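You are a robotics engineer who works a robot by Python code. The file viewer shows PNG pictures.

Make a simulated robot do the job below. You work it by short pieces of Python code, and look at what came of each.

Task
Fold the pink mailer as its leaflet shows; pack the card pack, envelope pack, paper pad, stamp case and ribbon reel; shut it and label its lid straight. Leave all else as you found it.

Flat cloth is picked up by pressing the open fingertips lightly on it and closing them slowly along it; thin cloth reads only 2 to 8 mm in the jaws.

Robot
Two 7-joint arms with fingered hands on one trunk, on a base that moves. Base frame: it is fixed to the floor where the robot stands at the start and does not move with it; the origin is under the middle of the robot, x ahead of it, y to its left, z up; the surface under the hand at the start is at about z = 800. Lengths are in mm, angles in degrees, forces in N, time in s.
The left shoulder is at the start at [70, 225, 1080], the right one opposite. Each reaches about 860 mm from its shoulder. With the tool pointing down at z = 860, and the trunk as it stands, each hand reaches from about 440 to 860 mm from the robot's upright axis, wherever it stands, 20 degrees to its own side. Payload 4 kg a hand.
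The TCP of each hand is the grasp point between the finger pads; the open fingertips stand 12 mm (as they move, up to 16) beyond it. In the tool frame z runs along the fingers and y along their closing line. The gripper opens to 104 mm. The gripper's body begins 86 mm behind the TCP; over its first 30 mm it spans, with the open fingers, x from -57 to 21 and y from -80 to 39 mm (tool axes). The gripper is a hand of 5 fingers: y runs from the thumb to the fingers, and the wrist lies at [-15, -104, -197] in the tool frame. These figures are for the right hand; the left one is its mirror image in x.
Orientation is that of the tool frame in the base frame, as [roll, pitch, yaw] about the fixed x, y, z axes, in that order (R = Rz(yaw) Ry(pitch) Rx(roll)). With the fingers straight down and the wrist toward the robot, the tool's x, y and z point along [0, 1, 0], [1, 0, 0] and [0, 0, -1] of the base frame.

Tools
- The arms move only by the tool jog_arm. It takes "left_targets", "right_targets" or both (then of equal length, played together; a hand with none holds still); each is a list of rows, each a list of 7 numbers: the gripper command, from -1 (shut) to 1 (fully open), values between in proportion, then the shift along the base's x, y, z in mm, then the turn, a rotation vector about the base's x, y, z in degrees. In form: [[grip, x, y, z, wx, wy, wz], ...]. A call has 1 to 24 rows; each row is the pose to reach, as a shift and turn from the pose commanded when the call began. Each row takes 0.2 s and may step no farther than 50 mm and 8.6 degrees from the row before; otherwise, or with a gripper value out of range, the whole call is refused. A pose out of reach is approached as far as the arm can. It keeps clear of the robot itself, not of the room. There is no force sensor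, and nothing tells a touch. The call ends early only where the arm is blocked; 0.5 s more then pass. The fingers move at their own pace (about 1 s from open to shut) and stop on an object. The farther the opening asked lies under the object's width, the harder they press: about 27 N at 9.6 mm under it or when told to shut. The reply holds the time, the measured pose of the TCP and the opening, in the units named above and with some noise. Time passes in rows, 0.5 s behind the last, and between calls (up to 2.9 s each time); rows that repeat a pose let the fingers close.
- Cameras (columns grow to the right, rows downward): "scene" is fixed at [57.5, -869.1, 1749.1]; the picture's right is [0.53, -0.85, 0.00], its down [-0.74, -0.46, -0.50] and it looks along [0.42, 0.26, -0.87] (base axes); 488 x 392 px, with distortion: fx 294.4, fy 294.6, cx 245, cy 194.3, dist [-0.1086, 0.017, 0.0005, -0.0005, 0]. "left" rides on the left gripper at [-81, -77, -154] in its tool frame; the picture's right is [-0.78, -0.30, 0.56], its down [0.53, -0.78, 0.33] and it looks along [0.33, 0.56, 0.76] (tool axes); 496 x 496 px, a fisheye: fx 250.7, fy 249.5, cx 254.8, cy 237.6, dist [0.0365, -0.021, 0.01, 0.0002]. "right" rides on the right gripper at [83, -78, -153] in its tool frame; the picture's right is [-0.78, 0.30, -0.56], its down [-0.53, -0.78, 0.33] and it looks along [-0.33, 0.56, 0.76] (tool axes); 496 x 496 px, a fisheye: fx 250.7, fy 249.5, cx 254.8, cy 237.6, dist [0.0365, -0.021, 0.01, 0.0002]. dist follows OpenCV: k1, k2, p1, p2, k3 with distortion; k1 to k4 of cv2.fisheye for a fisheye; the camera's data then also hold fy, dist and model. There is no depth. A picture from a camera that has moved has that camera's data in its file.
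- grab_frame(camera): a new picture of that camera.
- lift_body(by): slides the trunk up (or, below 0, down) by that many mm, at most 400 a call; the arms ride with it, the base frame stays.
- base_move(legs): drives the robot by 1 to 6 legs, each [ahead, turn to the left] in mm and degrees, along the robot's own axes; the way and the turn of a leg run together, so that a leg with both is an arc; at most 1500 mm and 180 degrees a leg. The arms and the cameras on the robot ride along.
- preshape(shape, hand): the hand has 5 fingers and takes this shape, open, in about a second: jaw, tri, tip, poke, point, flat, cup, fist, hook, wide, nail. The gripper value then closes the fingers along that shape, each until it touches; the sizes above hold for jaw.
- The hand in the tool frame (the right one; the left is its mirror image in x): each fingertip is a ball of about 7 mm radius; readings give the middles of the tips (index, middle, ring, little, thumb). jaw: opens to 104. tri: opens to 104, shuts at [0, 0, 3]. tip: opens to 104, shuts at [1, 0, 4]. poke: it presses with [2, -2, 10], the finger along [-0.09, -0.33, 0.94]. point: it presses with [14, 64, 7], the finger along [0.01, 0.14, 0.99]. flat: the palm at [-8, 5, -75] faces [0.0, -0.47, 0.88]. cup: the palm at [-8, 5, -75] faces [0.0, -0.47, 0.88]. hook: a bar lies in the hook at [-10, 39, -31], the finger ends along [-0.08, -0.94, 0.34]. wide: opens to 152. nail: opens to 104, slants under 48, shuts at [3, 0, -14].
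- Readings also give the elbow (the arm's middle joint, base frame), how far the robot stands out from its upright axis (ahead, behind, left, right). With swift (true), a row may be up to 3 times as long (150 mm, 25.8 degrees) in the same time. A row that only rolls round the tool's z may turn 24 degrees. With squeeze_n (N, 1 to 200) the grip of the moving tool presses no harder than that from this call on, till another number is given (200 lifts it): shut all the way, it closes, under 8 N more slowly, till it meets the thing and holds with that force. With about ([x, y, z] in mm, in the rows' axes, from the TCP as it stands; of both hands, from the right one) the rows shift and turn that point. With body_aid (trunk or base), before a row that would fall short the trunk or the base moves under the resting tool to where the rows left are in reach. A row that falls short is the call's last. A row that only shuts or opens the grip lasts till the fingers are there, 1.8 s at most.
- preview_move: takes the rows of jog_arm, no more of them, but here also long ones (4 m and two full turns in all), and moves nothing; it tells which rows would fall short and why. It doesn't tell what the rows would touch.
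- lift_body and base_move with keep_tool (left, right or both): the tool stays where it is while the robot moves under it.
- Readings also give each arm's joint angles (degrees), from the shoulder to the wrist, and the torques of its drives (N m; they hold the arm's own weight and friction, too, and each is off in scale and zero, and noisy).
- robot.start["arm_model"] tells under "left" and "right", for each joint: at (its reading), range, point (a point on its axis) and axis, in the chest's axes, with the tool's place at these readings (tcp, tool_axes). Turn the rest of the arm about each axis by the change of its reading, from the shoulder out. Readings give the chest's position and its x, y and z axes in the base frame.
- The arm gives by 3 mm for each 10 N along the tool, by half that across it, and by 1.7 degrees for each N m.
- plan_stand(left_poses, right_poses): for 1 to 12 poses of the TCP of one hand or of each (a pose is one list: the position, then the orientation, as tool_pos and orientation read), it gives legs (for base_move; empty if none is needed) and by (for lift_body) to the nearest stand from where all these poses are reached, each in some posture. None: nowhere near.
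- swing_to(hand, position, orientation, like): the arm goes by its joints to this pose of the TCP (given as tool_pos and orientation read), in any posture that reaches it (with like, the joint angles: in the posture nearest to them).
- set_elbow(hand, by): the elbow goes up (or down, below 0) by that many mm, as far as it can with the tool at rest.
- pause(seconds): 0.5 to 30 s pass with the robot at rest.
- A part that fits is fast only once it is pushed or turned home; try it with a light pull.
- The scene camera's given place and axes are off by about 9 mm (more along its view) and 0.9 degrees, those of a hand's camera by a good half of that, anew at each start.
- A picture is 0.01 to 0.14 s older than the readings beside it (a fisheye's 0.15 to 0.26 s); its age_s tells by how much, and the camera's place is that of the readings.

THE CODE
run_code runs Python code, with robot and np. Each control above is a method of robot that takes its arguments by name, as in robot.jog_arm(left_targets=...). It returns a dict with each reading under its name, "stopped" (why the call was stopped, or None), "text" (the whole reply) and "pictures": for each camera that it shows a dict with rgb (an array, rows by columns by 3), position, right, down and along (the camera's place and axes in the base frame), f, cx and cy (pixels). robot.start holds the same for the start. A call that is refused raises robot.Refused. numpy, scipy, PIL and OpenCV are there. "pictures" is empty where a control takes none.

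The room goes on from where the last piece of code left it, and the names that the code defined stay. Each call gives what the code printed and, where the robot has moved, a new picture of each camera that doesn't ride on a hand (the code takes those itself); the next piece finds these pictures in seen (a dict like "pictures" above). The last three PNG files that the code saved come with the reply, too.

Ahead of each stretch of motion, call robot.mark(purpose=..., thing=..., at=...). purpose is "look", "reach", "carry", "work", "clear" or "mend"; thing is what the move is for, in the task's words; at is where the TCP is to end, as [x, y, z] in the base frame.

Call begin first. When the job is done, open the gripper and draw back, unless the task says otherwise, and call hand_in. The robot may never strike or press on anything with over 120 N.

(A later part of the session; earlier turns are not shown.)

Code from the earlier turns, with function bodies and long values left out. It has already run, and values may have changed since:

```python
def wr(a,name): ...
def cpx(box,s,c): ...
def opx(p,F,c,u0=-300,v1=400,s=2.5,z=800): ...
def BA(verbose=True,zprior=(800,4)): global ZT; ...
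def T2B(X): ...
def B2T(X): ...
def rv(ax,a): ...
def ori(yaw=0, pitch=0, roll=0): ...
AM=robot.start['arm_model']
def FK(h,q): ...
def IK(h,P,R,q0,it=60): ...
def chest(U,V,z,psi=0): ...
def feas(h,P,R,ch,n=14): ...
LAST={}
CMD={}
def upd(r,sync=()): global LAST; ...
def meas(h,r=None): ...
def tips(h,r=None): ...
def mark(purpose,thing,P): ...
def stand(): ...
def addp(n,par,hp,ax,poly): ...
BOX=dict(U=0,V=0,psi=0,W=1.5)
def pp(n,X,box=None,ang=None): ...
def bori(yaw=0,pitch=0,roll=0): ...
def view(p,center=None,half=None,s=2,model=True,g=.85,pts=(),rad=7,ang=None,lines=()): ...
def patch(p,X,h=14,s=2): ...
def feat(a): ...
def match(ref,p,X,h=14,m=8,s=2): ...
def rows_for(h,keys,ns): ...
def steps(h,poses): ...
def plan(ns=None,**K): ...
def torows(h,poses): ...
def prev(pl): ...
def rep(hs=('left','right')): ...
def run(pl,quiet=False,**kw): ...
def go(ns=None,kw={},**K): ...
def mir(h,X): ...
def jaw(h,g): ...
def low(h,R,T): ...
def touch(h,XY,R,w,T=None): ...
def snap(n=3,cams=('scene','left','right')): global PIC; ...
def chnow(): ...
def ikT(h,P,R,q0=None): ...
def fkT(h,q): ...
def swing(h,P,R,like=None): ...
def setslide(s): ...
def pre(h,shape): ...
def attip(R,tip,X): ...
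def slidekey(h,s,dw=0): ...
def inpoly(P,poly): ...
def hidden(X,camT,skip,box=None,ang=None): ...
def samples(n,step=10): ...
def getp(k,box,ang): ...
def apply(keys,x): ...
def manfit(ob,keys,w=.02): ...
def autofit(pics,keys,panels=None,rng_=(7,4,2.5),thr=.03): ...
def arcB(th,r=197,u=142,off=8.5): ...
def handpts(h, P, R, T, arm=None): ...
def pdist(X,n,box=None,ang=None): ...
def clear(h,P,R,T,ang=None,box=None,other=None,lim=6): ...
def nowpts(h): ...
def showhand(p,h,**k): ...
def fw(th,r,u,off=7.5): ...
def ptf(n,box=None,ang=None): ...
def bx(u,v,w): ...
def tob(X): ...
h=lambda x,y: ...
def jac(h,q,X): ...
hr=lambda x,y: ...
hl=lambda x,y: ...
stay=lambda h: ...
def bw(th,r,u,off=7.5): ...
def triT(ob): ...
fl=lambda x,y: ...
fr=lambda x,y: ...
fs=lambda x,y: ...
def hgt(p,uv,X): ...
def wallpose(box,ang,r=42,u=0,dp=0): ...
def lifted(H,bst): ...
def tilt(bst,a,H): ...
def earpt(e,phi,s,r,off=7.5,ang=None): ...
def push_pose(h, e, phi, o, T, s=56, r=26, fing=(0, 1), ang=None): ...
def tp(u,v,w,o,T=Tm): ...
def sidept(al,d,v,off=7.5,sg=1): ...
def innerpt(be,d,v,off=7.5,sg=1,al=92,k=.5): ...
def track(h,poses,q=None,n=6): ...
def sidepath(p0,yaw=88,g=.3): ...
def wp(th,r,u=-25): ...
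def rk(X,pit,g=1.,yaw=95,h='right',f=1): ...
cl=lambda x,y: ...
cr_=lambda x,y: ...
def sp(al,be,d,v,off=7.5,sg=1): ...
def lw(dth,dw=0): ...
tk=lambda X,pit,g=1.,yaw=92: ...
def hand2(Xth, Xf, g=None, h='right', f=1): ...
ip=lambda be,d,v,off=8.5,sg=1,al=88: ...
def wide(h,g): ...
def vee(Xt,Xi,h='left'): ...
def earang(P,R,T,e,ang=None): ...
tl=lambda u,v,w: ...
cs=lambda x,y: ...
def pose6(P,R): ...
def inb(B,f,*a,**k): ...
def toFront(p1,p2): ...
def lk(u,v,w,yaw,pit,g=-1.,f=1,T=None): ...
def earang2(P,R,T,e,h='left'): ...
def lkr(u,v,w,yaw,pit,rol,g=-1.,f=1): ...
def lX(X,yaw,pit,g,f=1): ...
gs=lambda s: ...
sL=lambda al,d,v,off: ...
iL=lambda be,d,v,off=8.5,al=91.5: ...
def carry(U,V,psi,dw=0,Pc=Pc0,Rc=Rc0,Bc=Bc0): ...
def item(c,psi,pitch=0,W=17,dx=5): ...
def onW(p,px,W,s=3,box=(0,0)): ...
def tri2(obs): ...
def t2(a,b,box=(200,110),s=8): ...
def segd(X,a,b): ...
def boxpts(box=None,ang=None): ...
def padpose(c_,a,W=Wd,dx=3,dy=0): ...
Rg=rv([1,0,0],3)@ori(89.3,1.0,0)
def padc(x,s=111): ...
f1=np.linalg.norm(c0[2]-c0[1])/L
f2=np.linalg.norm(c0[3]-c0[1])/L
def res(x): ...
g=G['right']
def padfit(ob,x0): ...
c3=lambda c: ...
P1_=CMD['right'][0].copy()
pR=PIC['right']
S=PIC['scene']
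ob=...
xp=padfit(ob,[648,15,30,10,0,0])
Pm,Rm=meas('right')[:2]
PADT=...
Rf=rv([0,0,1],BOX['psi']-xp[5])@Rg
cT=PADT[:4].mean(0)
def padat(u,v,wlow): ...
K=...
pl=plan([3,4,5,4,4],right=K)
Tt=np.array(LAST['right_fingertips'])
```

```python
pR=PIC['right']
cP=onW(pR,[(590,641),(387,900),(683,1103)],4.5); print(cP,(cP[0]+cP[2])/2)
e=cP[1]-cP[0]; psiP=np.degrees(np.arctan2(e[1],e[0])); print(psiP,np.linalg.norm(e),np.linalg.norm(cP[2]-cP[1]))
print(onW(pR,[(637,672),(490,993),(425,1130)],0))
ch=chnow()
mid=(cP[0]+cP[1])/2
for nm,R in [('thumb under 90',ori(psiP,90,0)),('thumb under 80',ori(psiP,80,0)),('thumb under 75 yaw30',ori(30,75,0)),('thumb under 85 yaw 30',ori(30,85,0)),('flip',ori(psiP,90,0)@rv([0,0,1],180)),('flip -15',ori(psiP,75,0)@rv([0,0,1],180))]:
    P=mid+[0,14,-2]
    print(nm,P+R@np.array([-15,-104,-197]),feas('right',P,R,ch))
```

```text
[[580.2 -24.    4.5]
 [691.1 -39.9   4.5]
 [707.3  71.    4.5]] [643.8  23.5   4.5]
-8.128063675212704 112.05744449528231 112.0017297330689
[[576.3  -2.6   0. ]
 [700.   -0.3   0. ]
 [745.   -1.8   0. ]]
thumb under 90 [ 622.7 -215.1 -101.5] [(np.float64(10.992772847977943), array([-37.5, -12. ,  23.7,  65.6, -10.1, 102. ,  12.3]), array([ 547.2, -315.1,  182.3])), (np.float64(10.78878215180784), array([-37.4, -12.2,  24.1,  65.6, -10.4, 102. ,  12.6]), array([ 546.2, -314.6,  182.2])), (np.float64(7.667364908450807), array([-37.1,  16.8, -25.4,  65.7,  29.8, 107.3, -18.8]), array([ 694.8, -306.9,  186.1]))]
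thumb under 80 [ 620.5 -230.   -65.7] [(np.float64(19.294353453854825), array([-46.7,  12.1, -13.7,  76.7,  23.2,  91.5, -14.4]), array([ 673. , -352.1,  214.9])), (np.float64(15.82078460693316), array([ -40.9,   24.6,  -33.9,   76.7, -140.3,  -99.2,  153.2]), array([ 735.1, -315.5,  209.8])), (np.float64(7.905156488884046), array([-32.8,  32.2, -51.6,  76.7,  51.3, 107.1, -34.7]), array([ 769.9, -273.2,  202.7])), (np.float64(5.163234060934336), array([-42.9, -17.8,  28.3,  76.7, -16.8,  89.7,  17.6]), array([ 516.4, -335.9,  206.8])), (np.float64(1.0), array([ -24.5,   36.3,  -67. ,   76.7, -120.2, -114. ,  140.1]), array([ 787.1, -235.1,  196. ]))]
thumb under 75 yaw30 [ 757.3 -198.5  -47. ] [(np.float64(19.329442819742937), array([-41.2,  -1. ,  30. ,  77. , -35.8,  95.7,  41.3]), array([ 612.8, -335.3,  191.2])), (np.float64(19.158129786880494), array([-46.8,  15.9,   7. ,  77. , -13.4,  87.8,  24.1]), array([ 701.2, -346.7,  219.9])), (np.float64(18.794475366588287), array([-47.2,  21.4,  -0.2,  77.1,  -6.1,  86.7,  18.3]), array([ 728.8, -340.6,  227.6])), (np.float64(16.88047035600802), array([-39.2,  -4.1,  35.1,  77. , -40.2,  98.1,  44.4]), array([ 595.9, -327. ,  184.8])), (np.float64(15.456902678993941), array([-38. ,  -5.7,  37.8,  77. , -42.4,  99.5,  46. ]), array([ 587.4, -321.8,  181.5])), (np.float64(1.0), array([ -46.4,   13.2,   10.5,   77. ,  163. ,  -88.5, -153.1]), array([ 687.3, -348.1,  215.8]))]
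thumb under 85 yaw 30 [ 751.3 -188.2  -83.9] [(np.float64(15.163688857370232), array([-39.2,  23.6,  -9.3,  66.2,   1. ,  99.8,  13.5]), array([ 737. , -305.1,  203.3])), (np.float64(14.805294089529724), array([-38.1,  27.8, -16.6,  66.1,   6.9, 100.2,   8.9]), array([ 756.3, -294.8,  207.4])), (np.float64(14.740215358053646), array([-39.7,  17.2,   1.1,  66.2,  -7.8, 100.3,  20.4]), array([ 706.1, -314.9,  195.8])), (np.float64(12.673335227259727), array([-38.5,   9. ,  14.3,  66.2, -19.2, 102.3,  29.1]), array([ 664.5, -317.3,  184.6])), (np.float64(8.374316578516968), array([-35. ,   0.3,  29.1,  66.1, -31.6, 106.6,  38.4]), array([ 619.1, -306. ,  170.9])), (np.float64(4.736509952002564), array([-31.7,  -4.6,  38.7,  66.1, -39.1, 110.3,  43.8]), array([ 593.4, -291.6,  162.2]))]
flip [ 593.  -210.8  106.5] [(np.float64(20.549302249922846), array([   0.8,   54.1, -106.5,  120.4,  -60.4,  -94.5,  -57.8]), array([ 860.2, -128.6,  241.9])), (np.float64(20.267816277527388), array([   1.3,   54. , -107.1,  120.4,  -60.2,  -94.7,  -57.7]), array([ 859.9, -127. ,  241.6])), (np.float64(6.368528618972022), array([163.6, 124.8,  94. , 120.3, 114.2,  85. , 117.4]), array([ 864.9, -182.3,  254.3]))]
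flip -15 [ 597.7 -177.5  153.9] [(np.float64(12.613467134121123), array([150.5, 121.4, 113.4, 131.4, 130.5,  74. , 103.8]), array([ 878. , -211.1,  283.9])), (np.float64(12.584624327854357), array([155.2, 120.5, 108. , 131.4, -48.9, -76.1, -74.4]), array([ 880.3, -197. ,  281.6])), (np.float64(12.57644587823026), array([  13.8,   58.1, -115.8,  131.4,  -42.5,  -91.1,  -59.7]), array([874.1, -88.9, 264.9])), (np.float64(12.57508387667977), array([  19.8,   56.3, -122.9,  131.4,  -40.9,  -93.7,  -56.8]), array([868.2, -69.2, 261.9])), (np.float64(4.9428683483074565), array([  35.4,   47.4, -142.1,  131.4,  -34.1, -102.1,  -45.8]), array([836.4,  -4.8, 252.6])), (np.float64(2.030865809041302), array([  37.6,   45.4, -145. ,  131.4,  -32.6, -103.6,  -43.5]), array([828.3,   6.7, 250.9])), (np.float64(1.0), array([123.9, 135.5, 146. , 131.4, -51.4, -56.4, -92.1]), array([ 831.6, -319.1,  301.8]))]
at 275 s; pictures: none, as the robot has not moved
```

```python
ex=np.array([np.cos(np.radians(psiP)),np.sin(np.radians(psiP)),0]); ey=np.array([-ex[1],ex[0],0])
def showtrack(h,K,ns,q=None,st=1):
    pl=plan(ns,**{h:K})
    tr=track(h,[(k[0],k[1]) for k in pl[h]],n=3)
    for i,((P,R,g_),t) in enumerate(zip(pl[h],tr)):
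        if i%st==0 or i==len(tr)-1: print(i,P.round(0),t[0],t[1],t[2])
    return pl
for yw,pt in[(-3,80),(10,80)]:
    Rq=ori(yw,pt,0); Pq=mid+ex*8+ey*10; Pq[2]=7
    K=[(np.array([655,-40,70.]),ori(55,20,0),gs(80)),(np.array([655,-85,40.]),ori(yw+15,58,0),gs(55)),(Pq-Rq[:,2]*35+[0,0,-4],Rq,gs(50)),(Pq,Rq,gs(50)),(Pq+[0,20,50],ori(yw,82,0),-1),(np.array([620,110,130.]),ori(40,80,0),-1),(bx(30,-20,150),ori(85,72,0),-1),(bx(-5,0,76),bori(92,56,0),-1),(bx(60,-10,130),bori(80,45,0),0),(np.array([700,330,110.]),ori(30,15,0),0),(*item((801,420),-1.5,W=60),0.5),(np.array([620,256,118.]),ori(-1.8,4,0),0),(bx(0,0,40),bori(0,3),0)]
    print('yaw',yw); showtrack('right',K,None,st=3)
```

```text
yaw -3
0 [646.  17.  63.] [ 28.  97. -83. 134. 107. -21. -82.] 0.0 [ 934. -131.  469.]
3 [653. -19.  68.] [  59.  107. -127.  133.  162.  -15. -138.] 0.0 [ 926. -202.  483.]
6 [655. -48.  69.] [  84.  129. -146.  130.  163.  -27. -143.] 51.4 [ 873. -324.  456.]
9 [655. -70.  60.] [  95.  146. -146.  123.  163.  -42. -151.] 129.1 [ 803. -392.  413.]
12 [655. -84.  45.] [ 105.  146. -146.  114.  163.  -57. -165.] 223.4 [ 803. -381.  365.]
15 [651. -81.  27.] [ 116.  146. -146.  104.  163.  -72. -171.] 283.8 [ 803. -359.  318.]
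18 [643. -58.   9.] [ 126.  146. -146.  100.  163.  -78. -171.] 319.1 [ 802. -335.  282.]
21 [645.  -3.  57.] [ 127.  146. -146.  108.  163.  -70. -171.] 294.3 [ 802. -330.  276.]
24 [640.  39.  98.] [ 128.  146. -146.  111.  163.  -67. -168.] 254.1 [ 802. -327.  273.]
27 [626.  92. 125.] [ 133.  146. -146.  111.  163.  -64. -144.] 188.9 [ 802. -311.  256.]
30 [587. 155. 139.] [ 149.  146. -146.  109.  150.  -66. -118.] 192.0 [ 801. -253.  215.]
33 [502. 229. 148.] [ 169.  146. -146.  106.  130.  -73.  -93.] 271.9 [ 799. -162.  186.]
36 [441. 271. 131.] [ 169.  146. -146.  101.  121.  -77.  -86.] 332.5 [ 799. -162.  186.]
39 [434. 279.  90.] [ 169.  146. -146.  105.  105.  -76.  -79.] 350.9 [ 799. -162.  186.]
42 [512. 272. 130.] [ 169.  146. -146.  112.   97.  -70.  -65.] 254.6 [ 799. -162.  186.]
45 [597. 290. 124.] [ 169.  146. -146.  113.   82.  -68.  -51.] 196.7 [ 799. -162.  186.]
48 [678. 320. 114.] [ 169.  146. -146.  111.   64.  -67.  -34.] 174.4 [ 799. -162.  186.]
51 [742. 362.  94.] [ 169.  145. -146.  106.   44.  -68.  -14.] 214.2 [ 803. -161.  189.]
54 [792. 415.  63.] [ 100.   52. -146.   79.   62.  -13.   61.] 0.3 [852.  87. 472.]
57 [773. 388.  71.] [  99.   59. -138.   89.   48.  -23.   69.] 0.0 [875.  58. 465.]
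60 [684. 289. 107.] [  98.   69. -131.  121.   26.  -47.   87.] 0.0 [904.   7. 457.]
63 [588. 258. 113.] [  93.   56. -127.  130.   22.  -65.  103.] 0.3 [865.  73. 449.]
66 [475. 274.  64.] [  83.   32. -121.  117.   24.  -73.  112.] 0.0 [759. 157. 404.]
68 [427. 282.  40.] [  79.   23. -119.  109.   25.  -74.  113.] 0.1 [711. 174. 381.]
yaw 10
0 [646.  17.  63.] [ 28.  97. -83. 134. 107. -21. -82.] 0.0 [ 934. -131.  470.]
3 [653. -19.  68.] [  60.  108. -127.  134.  161.  -14. -136.] 0.0 [ 925. -204.  483.]
6 [655. -48.  69.] [  84.  128. -146.  129.  163.  -28. -143.] 51.7 [ 874. -322.  455.]
9 [655. -73.  57.] [  97.  146. -146.  118.  163.  -50. -150.] 126.4 [ 803. -391.  404.]
12 [655. -85.  40.] [ 108.  146. -146.  107.  163.  -67. -159.] 201.1 [ 803. -376.  352.]
15 [654. -75.  20.] [ 121.  146. -146.   96.  163.  -81. -166.] 265.3 [ 803. -348.  300.]
18 [645. -23.   7.] [ 129.  146. -146.   96.  163.  -79. -169.] 298.8 [ 802. -325.  271.]
21 [644.  13.  76.] [ 127.  146. -146.  106.  163.  -73. -166.] 251.5 [ 802. -330.  276.]
24 [628.  86. 122.] [ 133.  146. -146.  111.  163.  -65. -144.] 188.0 [ 802. -313.  258.]
27 [586. 158. 139.] [ 149.  146. -146.  109.  150.  -65. -117.] 194.9 [ 801. -251.  214.]
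30 [501. 230. 148.] [ 169.  146. -146.  106.  130.  -73.  -93.] 272.8 [ 799. -162.  186.]
33 [441. 271. 131.] [ 169.  146. -146.  101.  121.  -77.  -86.] 332.5 [ 799. -162.  186.]
36 [434. 279.  90.] [ 169.  146. -146.  105.  105.  -76.  -79.] 350.9 [ 799. -162.  186.]
39 [512. 272. 130.] [ 169.  146. -146.  112.   97.  -70.  -65.] 254.6 [ 799. -162.  186.]
42 [597. 290. 124.] [ 169.  146. -146.  113.   82.  -68.  -51.] 196.7 [ 799. -162.  186.]
45 [678. 320. 114.] [ 169.  146. -146.  111.   64.  -67.  -34.] 174.4 [ 799. -162.  186.]
48 [742. 362.  94.] [ 169.  145. -146.  106.   44.  -68.  -14.] 214.2 [ 803. -161.  189.]
51 [792. 415.  63.] [ 100.   52. -146.   79.   62.  -13.   61.] 0.3 [852.  87. 472.]
54 [773. 388.  71.] [  99.   59. -138.   89.   48.  -23.   69.] 0.0 [875.  58. 465.]
57 [684. 289. 107.] [  98.   69. -131.  121.   26.  -47.   87.] 0.0 [904.   7. 457.]
60 [588. 258. 113.] [  93.   56. -127.  130.   22.  -65.  103.] 0.3 [865.  73. 449.]
63 [475. 274.  64.] [  83.   32. -121.  117.   24.  -73.  112.] 0.0 [759. 157. 404.]
65 [427. 282.  40.] [  79.   23. -119.  109.   25.  -74.  113.] 0.1 [711. 174. 381.]
at 275 s; pictures: none, as the robot has not moved
```

```python
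RNG=np.array(AM['right']['range'])
def bestq(h,P,R,q0,n=60,sgn=None):
    out=[]
    rg=np.random.default_rng(1)
    for i in range(n):
        qs=np.clip(np.array(q0)+rg.normal(0,25,7)*(i>0),RNG[:,0]+2,RNG[:,1]-2)
        q,e,el=ikT(h,P,R,qs)[:3]
        m=np.minimum(q-RNG[:,0],RNG[:,1]-q).min()
        if e<1 and (sgn is None or q[5]*sgn>0): out.append((m,q,el))
    out.sort(key=lambda t:-t[0]); return out
print(fkT('right',np.array(LAST['right_joint angles'])))
Rq=ori(-5,82,0); Pq=mid+ex*8+ey*10; Pq[2]=7
Ppre=Pq-Rq[:,2]*45
o=bestq('right',Ppre,Rq,[-45,20,-20,80,20,90,-14],sgn=1)
for t in sorted(o,key=lambda t:t[2][0])[::6]: print(round(t[0]),t[1].round(0),t[2].round(0))
print('place')
o2=bestq('right',bx(-5,0,76),bori(93,56,0),[10,40,-40,100,-40,60,0],sgn=1)
for t in sorted(o2,key=lambda t:t[2][2])[::6]: print(round(t[0]),t[1].round(0),t[2].round(0))
```

```text
(array([644.3,  25.5,  64.2]), array([[-0. , -1. , -0. ],
       [-1. ,  0. ,  0.1],
       [-0.1,  0. , -1. ]]), array([[ 534.3, -132.6,  451.1],
       [ 604.2, -131.2,  451.1],
       [ 703. , -133.1,  458. ],
       [ 934.7, -124.8,  458.8],
       [ 886.9,  -69.8,  388.7],
       [ 752.6,   29.3,  259.9],
       [ 718.7,   31.9,  216.7]]))
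15 [-51.  -6.  14.  74.  -3.  96.   9.] [ 581. -373.  227.]
14 [-52.   2.   3.  74.   7.  96.   1.] [ 622. -377.  231.]
14 [-52.   7.  -5.  74.  14.  97.  -5.] [ 650. -375.  232.]
15 [-50.  15. -15.  74.  22. 100. -12.] [ 687. -364.  232.]
14 [-50.  16. -18.  74.  24. 101. -14.] [ 695. -361.  231.]
13 [-48.  20. -24.  74.  29. 102. -18.] [ 714. -351.  230.]
12 [-48.  22. -27.  74.  31. 103. -20.] [ 722. -346.  229.]
11 [-47.  22. -28.  74.  32. 104. -20.] [ 726. -343.  228.]
10 [-46.  25. -32.  74.  35. 105. -23.] [ 737. -334.  226.]
7 [-43.  28. -39.  74.  40. 108. -27.] [ 753. -319.  223.]
place
31 [ 20.  14. -14.  66. -68.  84.  83.] [679.  -2. 156.]
42 [ 25.  25. -36.  66. -47.  73.  76.] [732.  16. 184.]
46 [ 30.  30. -47.  66. -37.  69.  71.] [752.  29. 203.]
48 [ 32.  31. -52.  66. -32.  67.  69.] [759.  35. 211.]
49 [ 33.  32. -56.  66. -29.  66.  67.] [764.  40. 217.]
50 [ 36.  34. -60.  66. -24.  65.  64.] [768.  46. 226.]
51 [ 39.  35. -67.  66. -18.  64.  61.] [774.  55. 237.]
52 [ 43.  36. -74.  66. -12.  63.  58.] [778.  65. 250.]
52 [ 44.  36. -77.  66.  -9.  63.  56.] [779.  69. 255.]
52 [ 48.  37. -85.  66.  -2.  63.  52.] [781.  80. 268.]
at 275 s; pictures: none, as the robot has not moved
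```

```python
q0=np.array(LAST['right_joint angles'])
q1=ikT('right',Ppre,Rq,np.array([-50,16,-18,74,24,101,-14.]))[0]
def hp_min(h,P,R,T):
    X,rr,nm=handpts(h,P,R,T)
    # distance to the table slab incl. pad overhang
    d=np.maximum(np.maximum(np.array([-900,-42,-70])-X,X-np.array([903,660,6])),0)
    return round((np.linalg.norm(d,axis=1)-rr).min())
for t in np.linspace(0,1,11):
    q=q0+(q1-q0)*t; P,R,J=fkT('right',q)
    print(round(t,1),P.round(0),R[:,2],q.round(0),hp_min('right',P,R,wide('right',gs(70))))
```

```text
0.0 [644.  26.  64.] [-0.   0.1 -1. ] [ 29.  95. -80. 133. 100. -26. -75.] 48
0.1 [624.  85.  37.] [-0.1  0.2 -1. ] [ 21.  87. -74. 127.  92. -14. -69.] 18
0.2 [600. 135.  21.] [-0.1  0.4 -0.9] [ 13.  79. -68. 122.  85.  -1. -63.] -3
0.3 [581. 174.  14.] [-0.2  0.5 -0.8] [  5.  71. -61. 116.  77.  12. -57.] -8
0.4 [573. 198.  12.] [-0.2  0.6 -0.7] [ -3.  63. -55. 110.  70.  24. -51.] -8
0.5 [577. 204.  11.] [-0.2  0.8 -0.6] [-10.  55. -49. 104.  62.  37. -45.] -13
0.6 [591. 189.   9.] [-0.2  0.9 -0.5] [-18.  48. -43.  98.  55.  50. -38.] -31
0.7 [611. 153.   5.] [-0.1  0.9 -0.4] [-26.  40. -36.  92.  47.  62. -32.] -44
0.8 [630.  96.   2.] [-0.   1.  -0.3] [-34.  32. -30.  86.  39.  75. -26.] -22
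0.9 [641.  21.   3.] [ 0.   1.  -0.2] [-42.  24. -24.  80.  32.  88. -20.] -14
1.0 [641. -68.  13.] [ 0.1  1.  -0.1] [-50.  16. -18.  74.  24. 101. -14.] 21
at 275 s; pictures: none, as the robot has not moved
```

```python
best=[]
rg=np.random.default_rng(0)
T70=wide('right',gs(70))
for yw in (0,15,30,45):
  for pt in (35,45,55):
    for Pv in ([660,-70,55],[660,-50,65],[680,-80,45]):
        Pv=np.array(Pv,float); Rv=ori(yw,pt,0)
        for qs in ([-25,55,-40,120,60,40,-45],[-40,35,-15,110,30,50,-20],[-10,70,-60,120,80,40,-60]):
            q,e,el=ikT('right',Pv,Rv,np.array(qs,float))[:3]
            if e>1 or q[5]<25: continue
            dev=0;cl=1e9
            for t in np.linspace(0,1,9):
                P,R,J=fkT('right',q0+(q-q0)*t); dev=max(dev,np.linalg.norm(P-(CMD['right'][0]+(Pv-CMD['right'][0])*t))); cl=min(cl,hp_min('right',P,R,T70))
            best.append((dev,cl,yw,pt,Pv,q,el))
best.sort(key=lambda t:t[0])
for b in best[:14]: print(round(b[0]),b[1],b[2],b[3],b[4],b[5].round(0),b[6].round(0))
```

```text
55 -7 30 35 [660. -50.  65.] [-35.  88. -72. 123.  68.  71. -40.] [ 933. -138.  421.]
57 -7 30 35 [660. -50.  65.] [-65.  87. -40. 123.  67.  70. -40.] [ 933. -147.  424.]
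61 -8 30 35 [660. -70.  55.] [-36.  85. -73. 120.  66.  73. -41.] [ 932. -148.  409.]
61 -7 45 35 [660. -50.  65.] [-61.  94. -42. 120.  58.  65. -32.] [ 934. -109.  443.]
61 -7 45 35 [660. -50.  65.] [-28.  93. -73. 120.  56.  63. -31.] [ 935. -121.  446.]
63 -5 15 35 [660. -50.  65.] [-39.  81. -71. 126.  77.  80. -48.] [ 928. -164.  391.]
64 -8 30 35 [660. -70.  55.] [-65.  83. -42. 120.  64.  70. -39.] [ 931. -167.  415.]
66 -8 45 35 [660. -70.  55.] [-60.  90. -44. 118.  55.  65. -32.] [ 934. -128.  433.]
66 -7 45 35 [660. -70.  55.] [-29.  90. -75. 118.  55.  65. -32.] [ 934. -129.  433.]
68 -8 30 35 [680. -80.  45.] [-36.  85. -75. 116.  65.  76. -37.] [ 931. -149.  407.]
68 -7 15 35 [660. -70.  55.] [-40.  78. -72. 123.  75.  81. -47.] [ 924. -175.  381.]
70 -8 30 35 [680. -80.  45.] [-65.  83. -43. 116.  62.  72. -35.] [ 931. -169.  414.]
71 -5 15 35 [660. -50.  65.] [-65.  77. -42. 126.  74.  74. -46.] [ 925. -196.  401.]
72 -8 15 35 [680. -80.  45.] [-40.  79. -73. 118.  74.  83. -43.] [ 925. -174.  383.]
at 275 s; pictures: none, as the robot has not moved
```

```python
def posik(h,q,P):
    q=q.copy()
    for it in range(30):
        P0_=fkT(h,q)[0]; e=P-P0_
        if np.linalg.norm(e)<0.05: break
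        J=np.array([(fkT(h,q+np.eye(7)[i]*0.1)[0]-P0_)/0.1 for i in range(4)]).T
        q[:4]+=np.linalg.pinv(J)@e
    return q
off=CMD['right'][0]-fkT('right',q0)[0]
q=q0.copy(); KK=[]
for t in np.linspace(0,1,8)[1:]:
    q[5]=q0[5]+t*(50-q0[5]); q[4]=q0[4]-t*12; q[6]=q0[6]+t*12
    P=CMD['right'][0]+t*(np.array([655,-45,72.])-CMD['right'][0])
    q=posik('right',q,P-off); R=fkT('right',q)[1]; KK.append((P,R,gs(90)))
    print(P.round(0),R[:,2],R[:,1],q.round(0))
gq=gs(52)
K=KK+[(np.array([650,-80,45.]),ori(15,58,0),gq),(Ppre,Rq,gq),(Pq,Rq,gq)]
pl=showtrack('right',K,None)
print([hp_min('right',P,R,wide('right',g_)) for P,R,g_ in pl['right']])
prev(pl)
```

```text
[646.  15.  63.] [-0.   0.1 -1. ] [-1.   0.1  0. ] [ 26.  98. -83. 136.  98. -16. -73.]
[648.   5.  65.] [-0.   0.1 -1. ] [-1.   0.3  0.1] [ 22. 101. -87. 138.  97.  -5. -72.]
[649.  -5.  66.] [-0.   0.2 -1. ] [-0.9  0.4  0.1] [ 19. 103. -90. 139.  95.   6. -70.]
[651. -15.  68.] [-0.1  0.2 -1. ] [-0.9  0.5  0.1] [ 15. 103. -94. 140.  93.  17. -68.]
[652. -25.  69.] [-0.1  0.2 -1. ] [-0.8  0.6  0.2] [ 12. 103. -98. 140.  91.  28. -67.]
[654. -35.  71.] [-0.1  0.3 -1. ] [-0.7  0.7  0.2] [   8.  101. -101.  140.   90.   39.  -65.]
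[655. -45.  72.] [-0.1  0.3 -1. ] [-0.6  0.7  0.3] [   5.   98. -105.  139.   88.   50.  -63.]
0 [646.  15.  63.] [ 26.  98. -84. 136.  99. -15. -74.] 0.0 [ 934. -134.  476.]
1 [648.   5.  65.] [ 24. 101. -88. 138.  98.  -5. -73.] 0.0 [ 932. -141.  489.]
2 [649.  -5.  66.] [ 24. 102. -95. 139.  96.   5. -71.] 0.3 [ 931. -146.  497.]
3 [651. -15.  68.] [  22.  103. -100.  140.   93.   16.  -68.] 0.3 [ 931. -149.  501.]
4 [652. -25.  69.] [  20.  103. -105.  140.   91.   26.  -66.] 0.3 [ 931. -148.  499.]
5 [654. -35.  71.] [  18.  101. -110.  140.   89.   37.  -65.] 0.3 [ 932. -145.  492.]
6 [655. -45.  72.] [  16.   99. -115.  139.   87.   48.  -63.] 0.3 [ 934. -141.  478.]
7 [655. -52.  71.] [  14.   95. -119.  136.   83.   58.  -60.] 0.0 [ 935. -136.  459.]
8 [654. -59.  69.] [  12.   90. -121.  131.   78.   68.  -56.] 0.0 [ 934. -131.  432.]
9 [654. -66.  65.] [  10.   84. -123.  126.   74.   79.  -53.] 0.0 [ 931. -126.  399.]
10 [653. -72.  60.] [   7.   78. -124.  119.   72.   89.  -51.] 0.0 [ 923. -124.  364.]
11 [652. -76.  55.] [   5.   71. -123.  113.   70.   98.  -49.] 0.3 [ 912. -126.  330.]
12 [651. -79.  50.] [   2.   66. -122.  106.   69.  106.  -48.] 0.2 [ 898. -130.  300.]
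13 [650. -80.  45.] [   0.   61. -120.  101.   69.  113.  -48.] 0.2 [ 884. -135.  275.]
14 [648. -80.  40.] [ -11.   58. -105.   96.   66.  114.  -46.] 0.3 [ 873. -167.  262.]
15 [646. -78.  33.] [-23.  52. -86.  89.  60. 114. -44.] 0.3 [ 853. -212.  249.]
16 [644. -76.  27.] [-32.  44. -70.  83.  55. 114. -40.] 0.3 [ 824. -252.  235.]
17 [642. -73.  20.] [-36.  37. -58.  77.  50. 114. -35.] 0.3 [ 793. -279.  223.]
18 [641. -68.  13.] [-36.  34. -54.  74.  48. 114. -33.] 0.3 [ 777. -285.  215.]
19 [645. -23.   7.] [-32.  34. -53.  75.  50. 109. -32.] 0.2 [ 781. -268.  207.]
[46, 46, 46, 46, 46, 50, 55, 56, 56, 55, 53, 51, 48, 45, 41, 36, 31, 25, 20, -8]
20 rows: every row is in reach
right fingertips at the last pose, as now bent (base frame): [[257.0, -732.0, 860.0], [251.0, -748.0, 860.0], [242.0, -762.0, 861.0], [221.0, -771.0, 863.0], [240.0, -732.0, 754.0]]
at 275 s; pictures: scene
```

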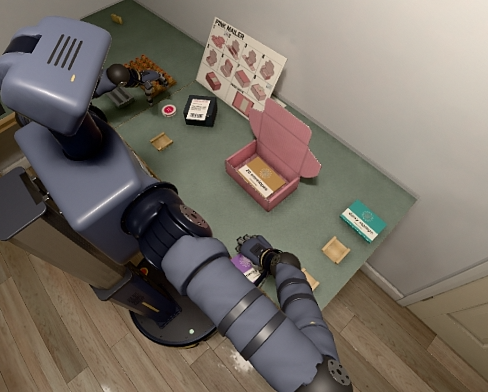

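```python
Rq=ori(-4,79,0); Pq=mid+ex*10+ey*10; Pq[2]=7
Ppre=Pq-Rq[:,2]*42; Ppre[2]=10
K=KK+[(np.array([650,-78,45.]),ori(15,56,0),gq),(Ppre,Rq,gq)]
pl=plan(None,right=K)
mark('reach','paper pad',Pq)
run(pl)
print(tips('right'),stand())
snap(cams=('right','scene','left'))
wr(view(PIC['right'],s=3,pts=list(tips('right')),model=False,g=0.7,lines=[[cP[0],cP[1],cP[2]]]),'hands.png')
```

```text
left P [-74.2 195.4 150.7] err [-0.5 -2.3 -1. ] [ 0.  -0.1 -0. ] gap 85.6 q [-34.  57.  27. 129.  32. -63.  44.] tq [1.33, 8.61, 5.39, 5.33, -0.7, 0.83, -0.37] elb [-125. -227.  297.]
right P [644.6 -63.4  11.3] err [0.5 1.2 1.3] [ 0.2 -0.   0. ] gap 38.3 q [-31.  38. -65.  76.  55. 116. -37.] tq [-4.82, 4.94, -1.47, 2.81, -0.61, 0.81, -0.11] elb [ 797. -260.  215.]
[[639.3 -54.1  36.3]
 [656.7 -56.1  36.3]
 [672.2 -60.   37.7]
 [686.2 -71.9  42.6]
 [645.  -66.  -15.9]] (array([ 379.1, -209.1]), 1.1, 1250.8)
right box (0, 0, 496, 496) s 3
at 279 s; pictures: scene, hands.png
```

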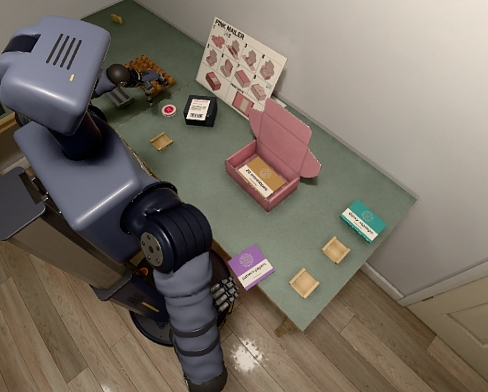

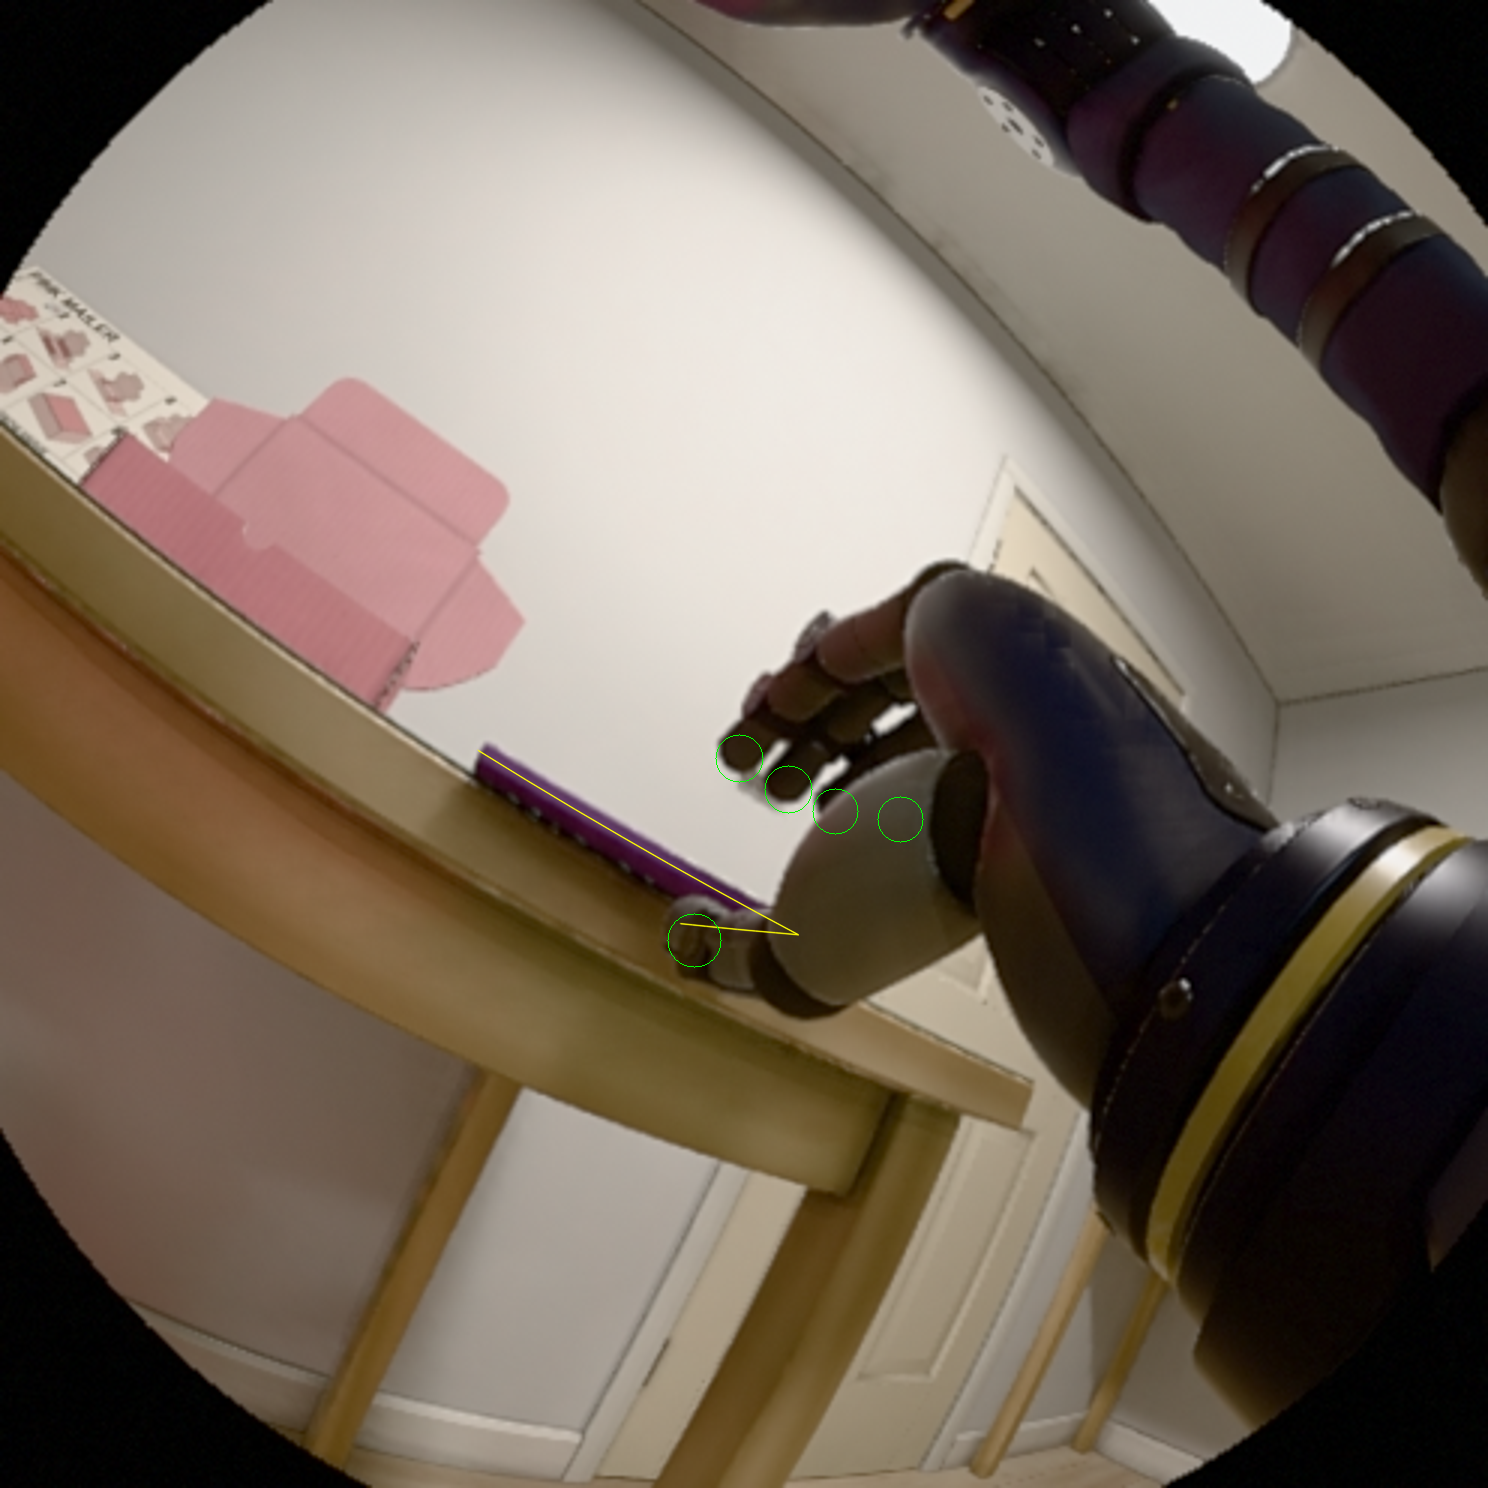

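```python
Pq=np.array([646.,-21.,7.2])
go([3],right=[(Pq,Rq,gs(40))])
print(tips('right'))
go([1],kw={'squeeze_n':25},right=[(Pq,Rq,-1)])
print(tips('right'),LAST['right_fingertips'])
snap(cams=('right','scene'))
wr(view(PIC['right'],s=3,pts=list(tips('right')),model=False,g=0.7),'hands.png')
wr(view(PIC['scene'],center=np.array([650,10,10.]),half=35,s=16,model=False,pts=list(tips('right'))),'b.png')
```

```text
left P [-74.2 195.5 150.8] err [-0.5 -2.2 -0.9] [ 0.1  0.  -0. ] gap 85.6 q [-34.  57.  27. 129.  32. -63.  44.] tq [1.09, 8.62, 5.14, 5.24, -0.7, 0.82, -0.37] elb [-125. -227.  297.]
right P [644.9 -20.5   7. ] err [-1.1  0.5 -0.2] [ 0.2 -0.  -0. ] gap 27.7 q [-33.  36. -53.  78.  51. 106. -33.] tq [-4.11, 5.22, -1.19, 3.35, -0.53, 0.81, -0.09] elb [ 790. -268.  212.]
[[639.5 -11.8  25.9]
 [656.3 -12.9  26.8]
 [672.7 -18.7  26.7]
 [686.  -30.9  30.7]
 [644.7 -22.  -12.4]]
left P [-74.1 195.6 150.8] err [-0.4 -2.2 -0.9] [ 0.1 -0.1 -0.1] gap 85.6 q [-34.  57.  27. 129.  32. -63.  44.] tq [1.32, 9.25, 5.22, 5.52, -0.71, 0.82, -0.31] elb [-125. -227.  297.]
right P [645.1 -20.2   7.3] err [-0.9  0.8  0.1] [ 0.2 -0.1  0. ] gap 0.6 q [-33.  36. -53.  79.  51. 106. -33.] tq [-4.49, 4.88, -0.78, 2.97, -0.64, 0.84, -0.01] elb [ 792. -269.  215.]
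[[639.1 -14.6  12.4]
 [656.9 -15.9  12.2]
 [672.6 -21.   11.8]
 [687.1 -33.7  13.6]
 [645.4 -18.8  -3.7]] [[6.4, 6.0, 4.1], [-11.4, 5.7, 4.1], [-27.4, 4.6, 0.3], [-42.8, 4.1, -11.5], [-0.1, -10.5, 3.5]]
right box (0, 0, 496, 496) s 3
scene box (213, 234, 283, 304) s 16
at 281 s; pictures: scene, hands.png, b.png
```

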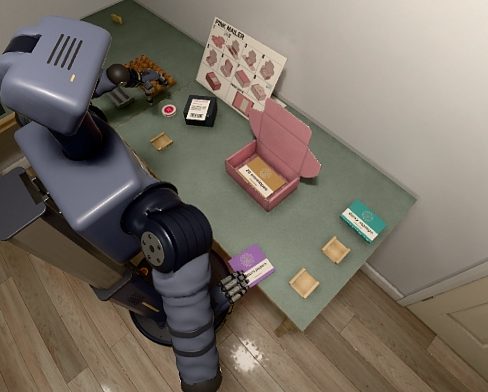

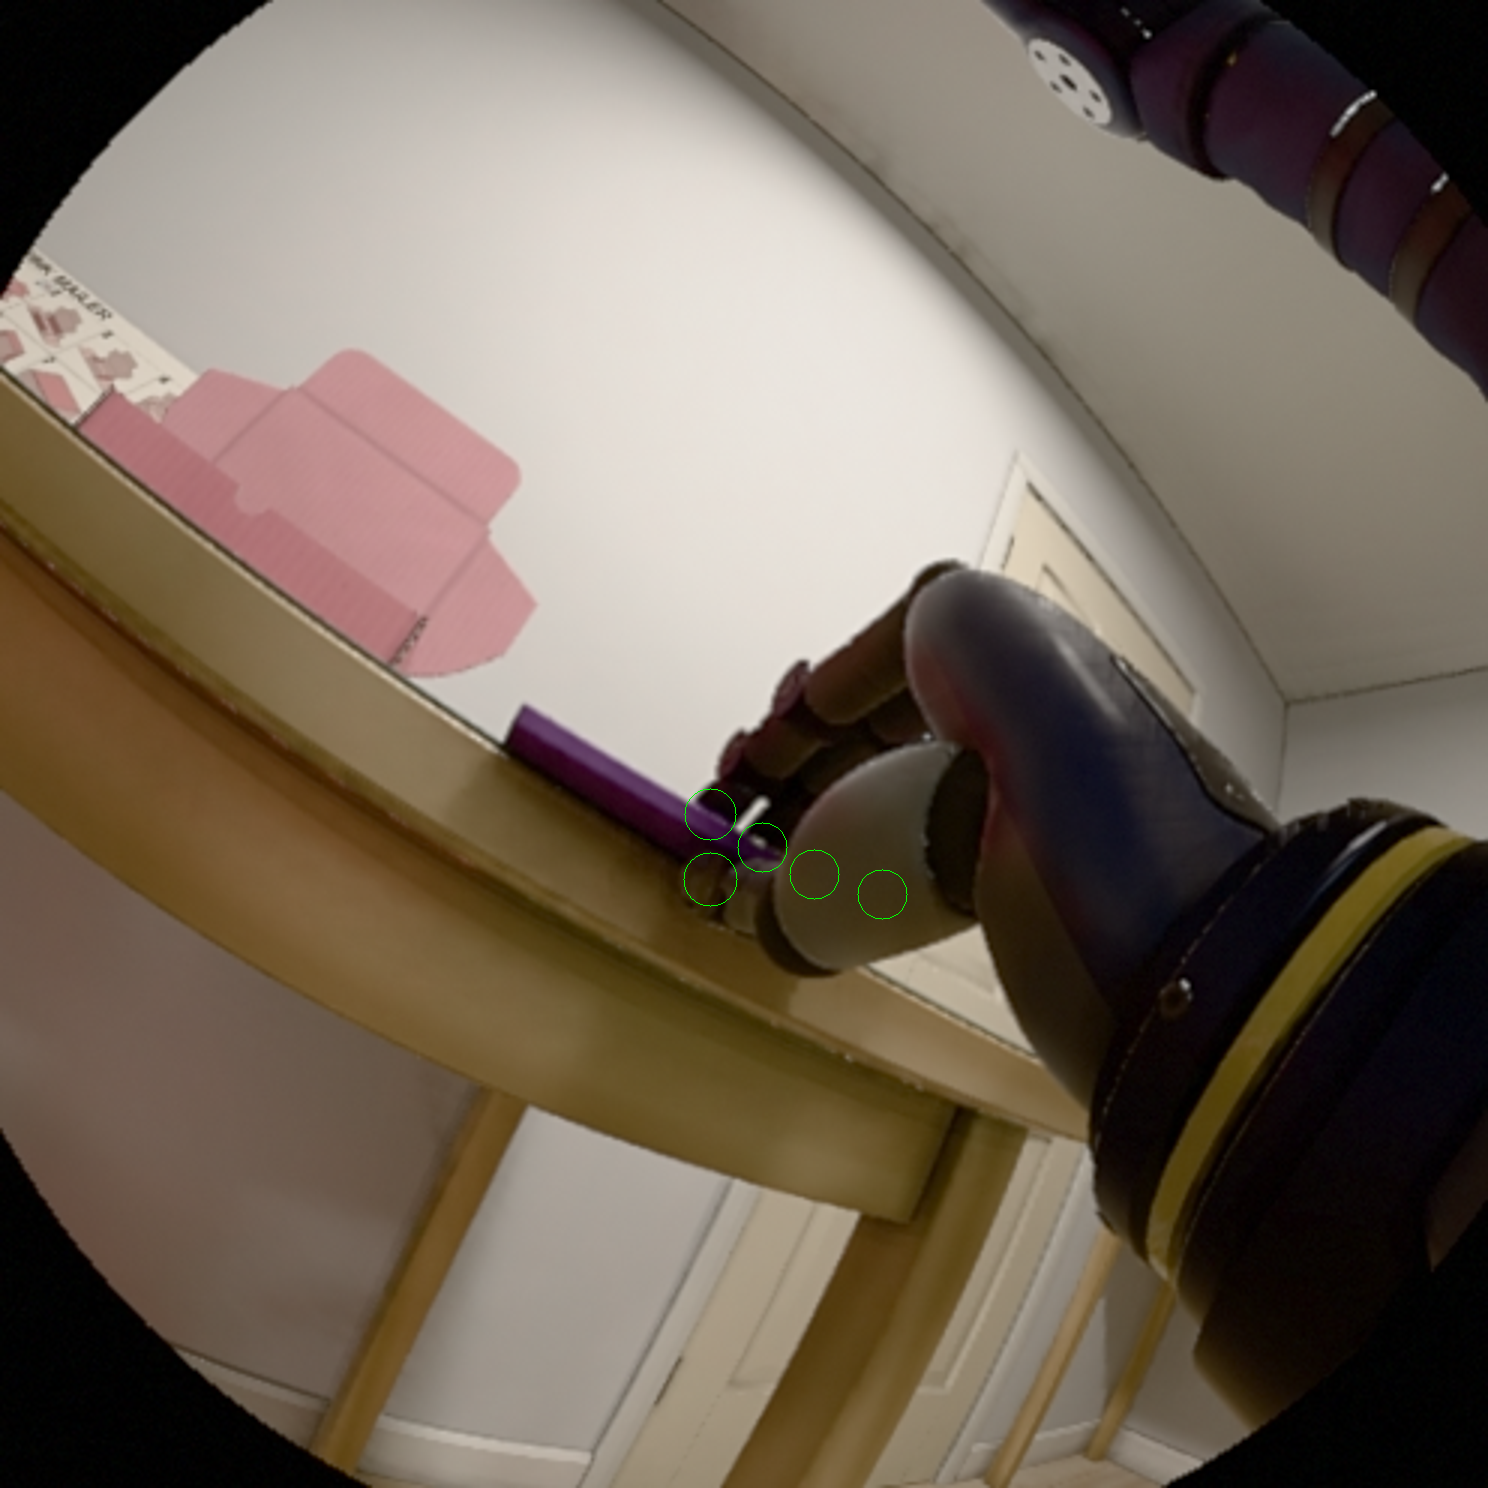

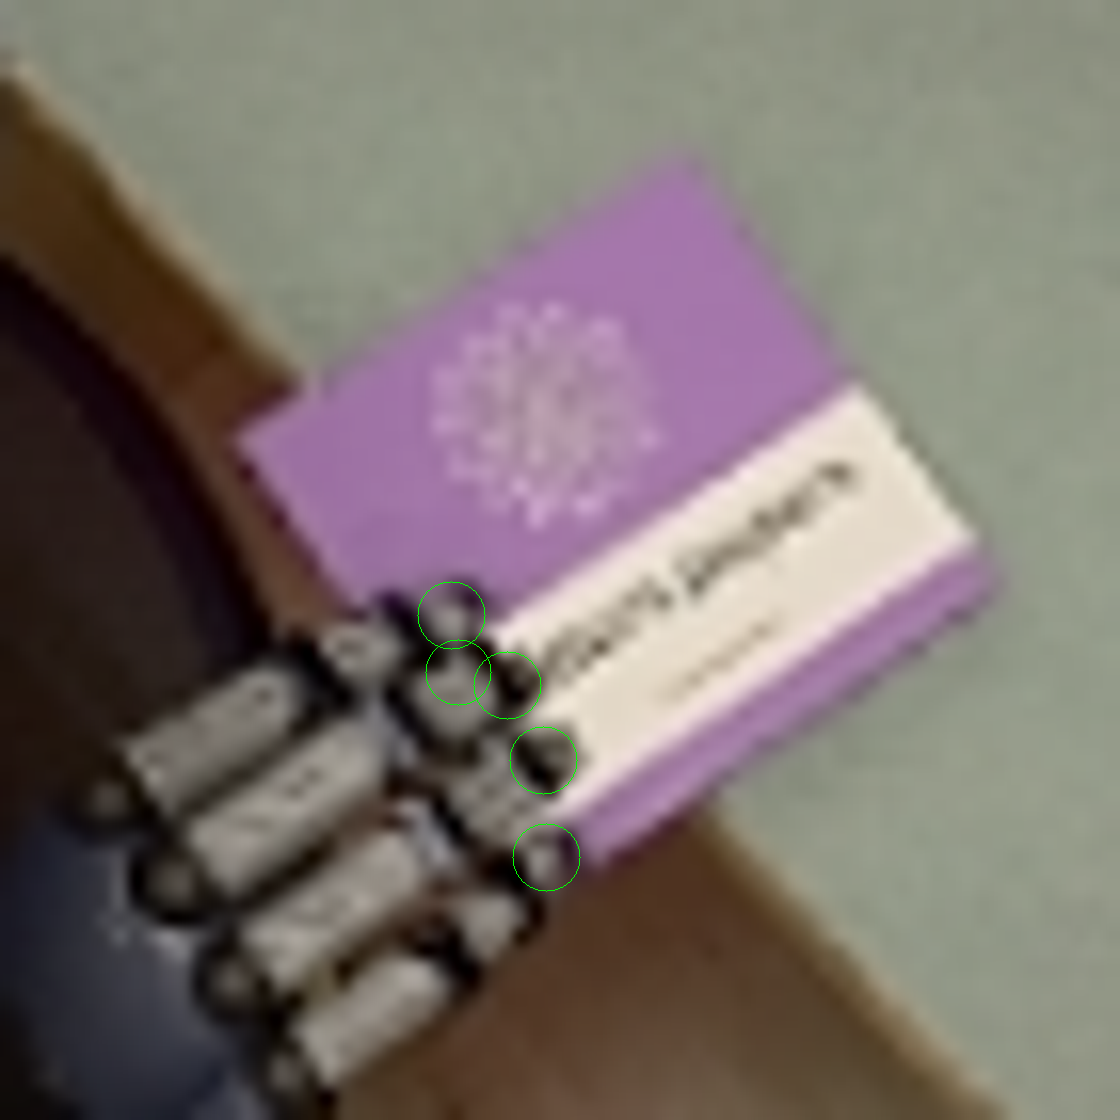

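```python
mark('carry','paper pad',bx(-5,0,76))
K=[(Pq+[0,2,16],Rq,-1),(np.array([645,10,75.]),ori(4,79,0),-1)]
pl=showtrack('right',K,[2,4]); prev(pl); run(pl)
print(LAST['right_fingertips'])
snap(cams=('right','scene'))
wr(view(PIC['right'],s=3,pts=list(tips('right')),model=False,g=0.7),'hands.png')
wr(view(PIC['scene'],center=np.array([650,50,60.]),half=35,s=16,model=False,pts=list(tips('right'))),'b.png')
```

```text
0 [646. -20.  14.] [-34.  38. -53.  81.  51. 106. -34.] 0.0 [ 795. -270.  219.]
1 [646. -19.  23.] [-35.  39. -52.  84.  51. 105. -35.] 0.0 [ 801. -271.  225.]
2 [646. -14.  36.] [-36.  41. -52.  87.  51. 104. -36.] 0.1 [ 812. -269.  233.]
3 [646.  -5.  52.] [-36.  45. -52.  92.  51. 102. -37.] 0.1 [ 827. -263.  244.]
4 [645.   4.  66.] [-36.  48. -52.  95.  51.  99. -37.] 0.1 [ 841. -255.  256.]
5 [645.  10.  75.] [-36.  50. -52.  98.  51.  98. -37.] 0.0 [ 849. -250.  263.]
6 rows: every row is in reach
right fingertips at the last pose, as now bent (base frame): [[283.0, -737.0, 881.0], [279.0, -754.0, 881.0], [272.0, -769.0, 881.0], [258.0, -781.0, 882.0], [278.0, -742.0, 866.0]]
left P [-74.1 195.6 150.8] err [-0.4 -2.2 -0.9] [ 0.1 -0.1 -0.1] gap 85.6 q [-34.  57.  27. 129.  32. -64.  44.] tq [1.44, 9.29, 5.31, 5.42, -0.7, 0.78, -0.38] elb [-128. -230.  297.]
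right P [645.5  10.6  77. ] err [0.5 0.6 2. ] [-0.2  0.2  0. ] gap 0.2 q [-40.  49. -47.  98.  49.  96. -35.] tq [-3.0, 5.41, -0.33, 3.76, -0.82, 0.99, 0.07] elb [ 844. -263.  261.]
[[5.7, 7.2, 4.6], [-9.9, 5.8, 3.0], [-27.1, 4.4, -1.1], [-42.1, 2.4, -11.5], [0.9, -7.5, 2.5]]
right box (0, 0, 496, 496) s 3
scene box (223, 221, 293, 291) s 16
at 283 s; pictures: scene, hands.png, b.png
```

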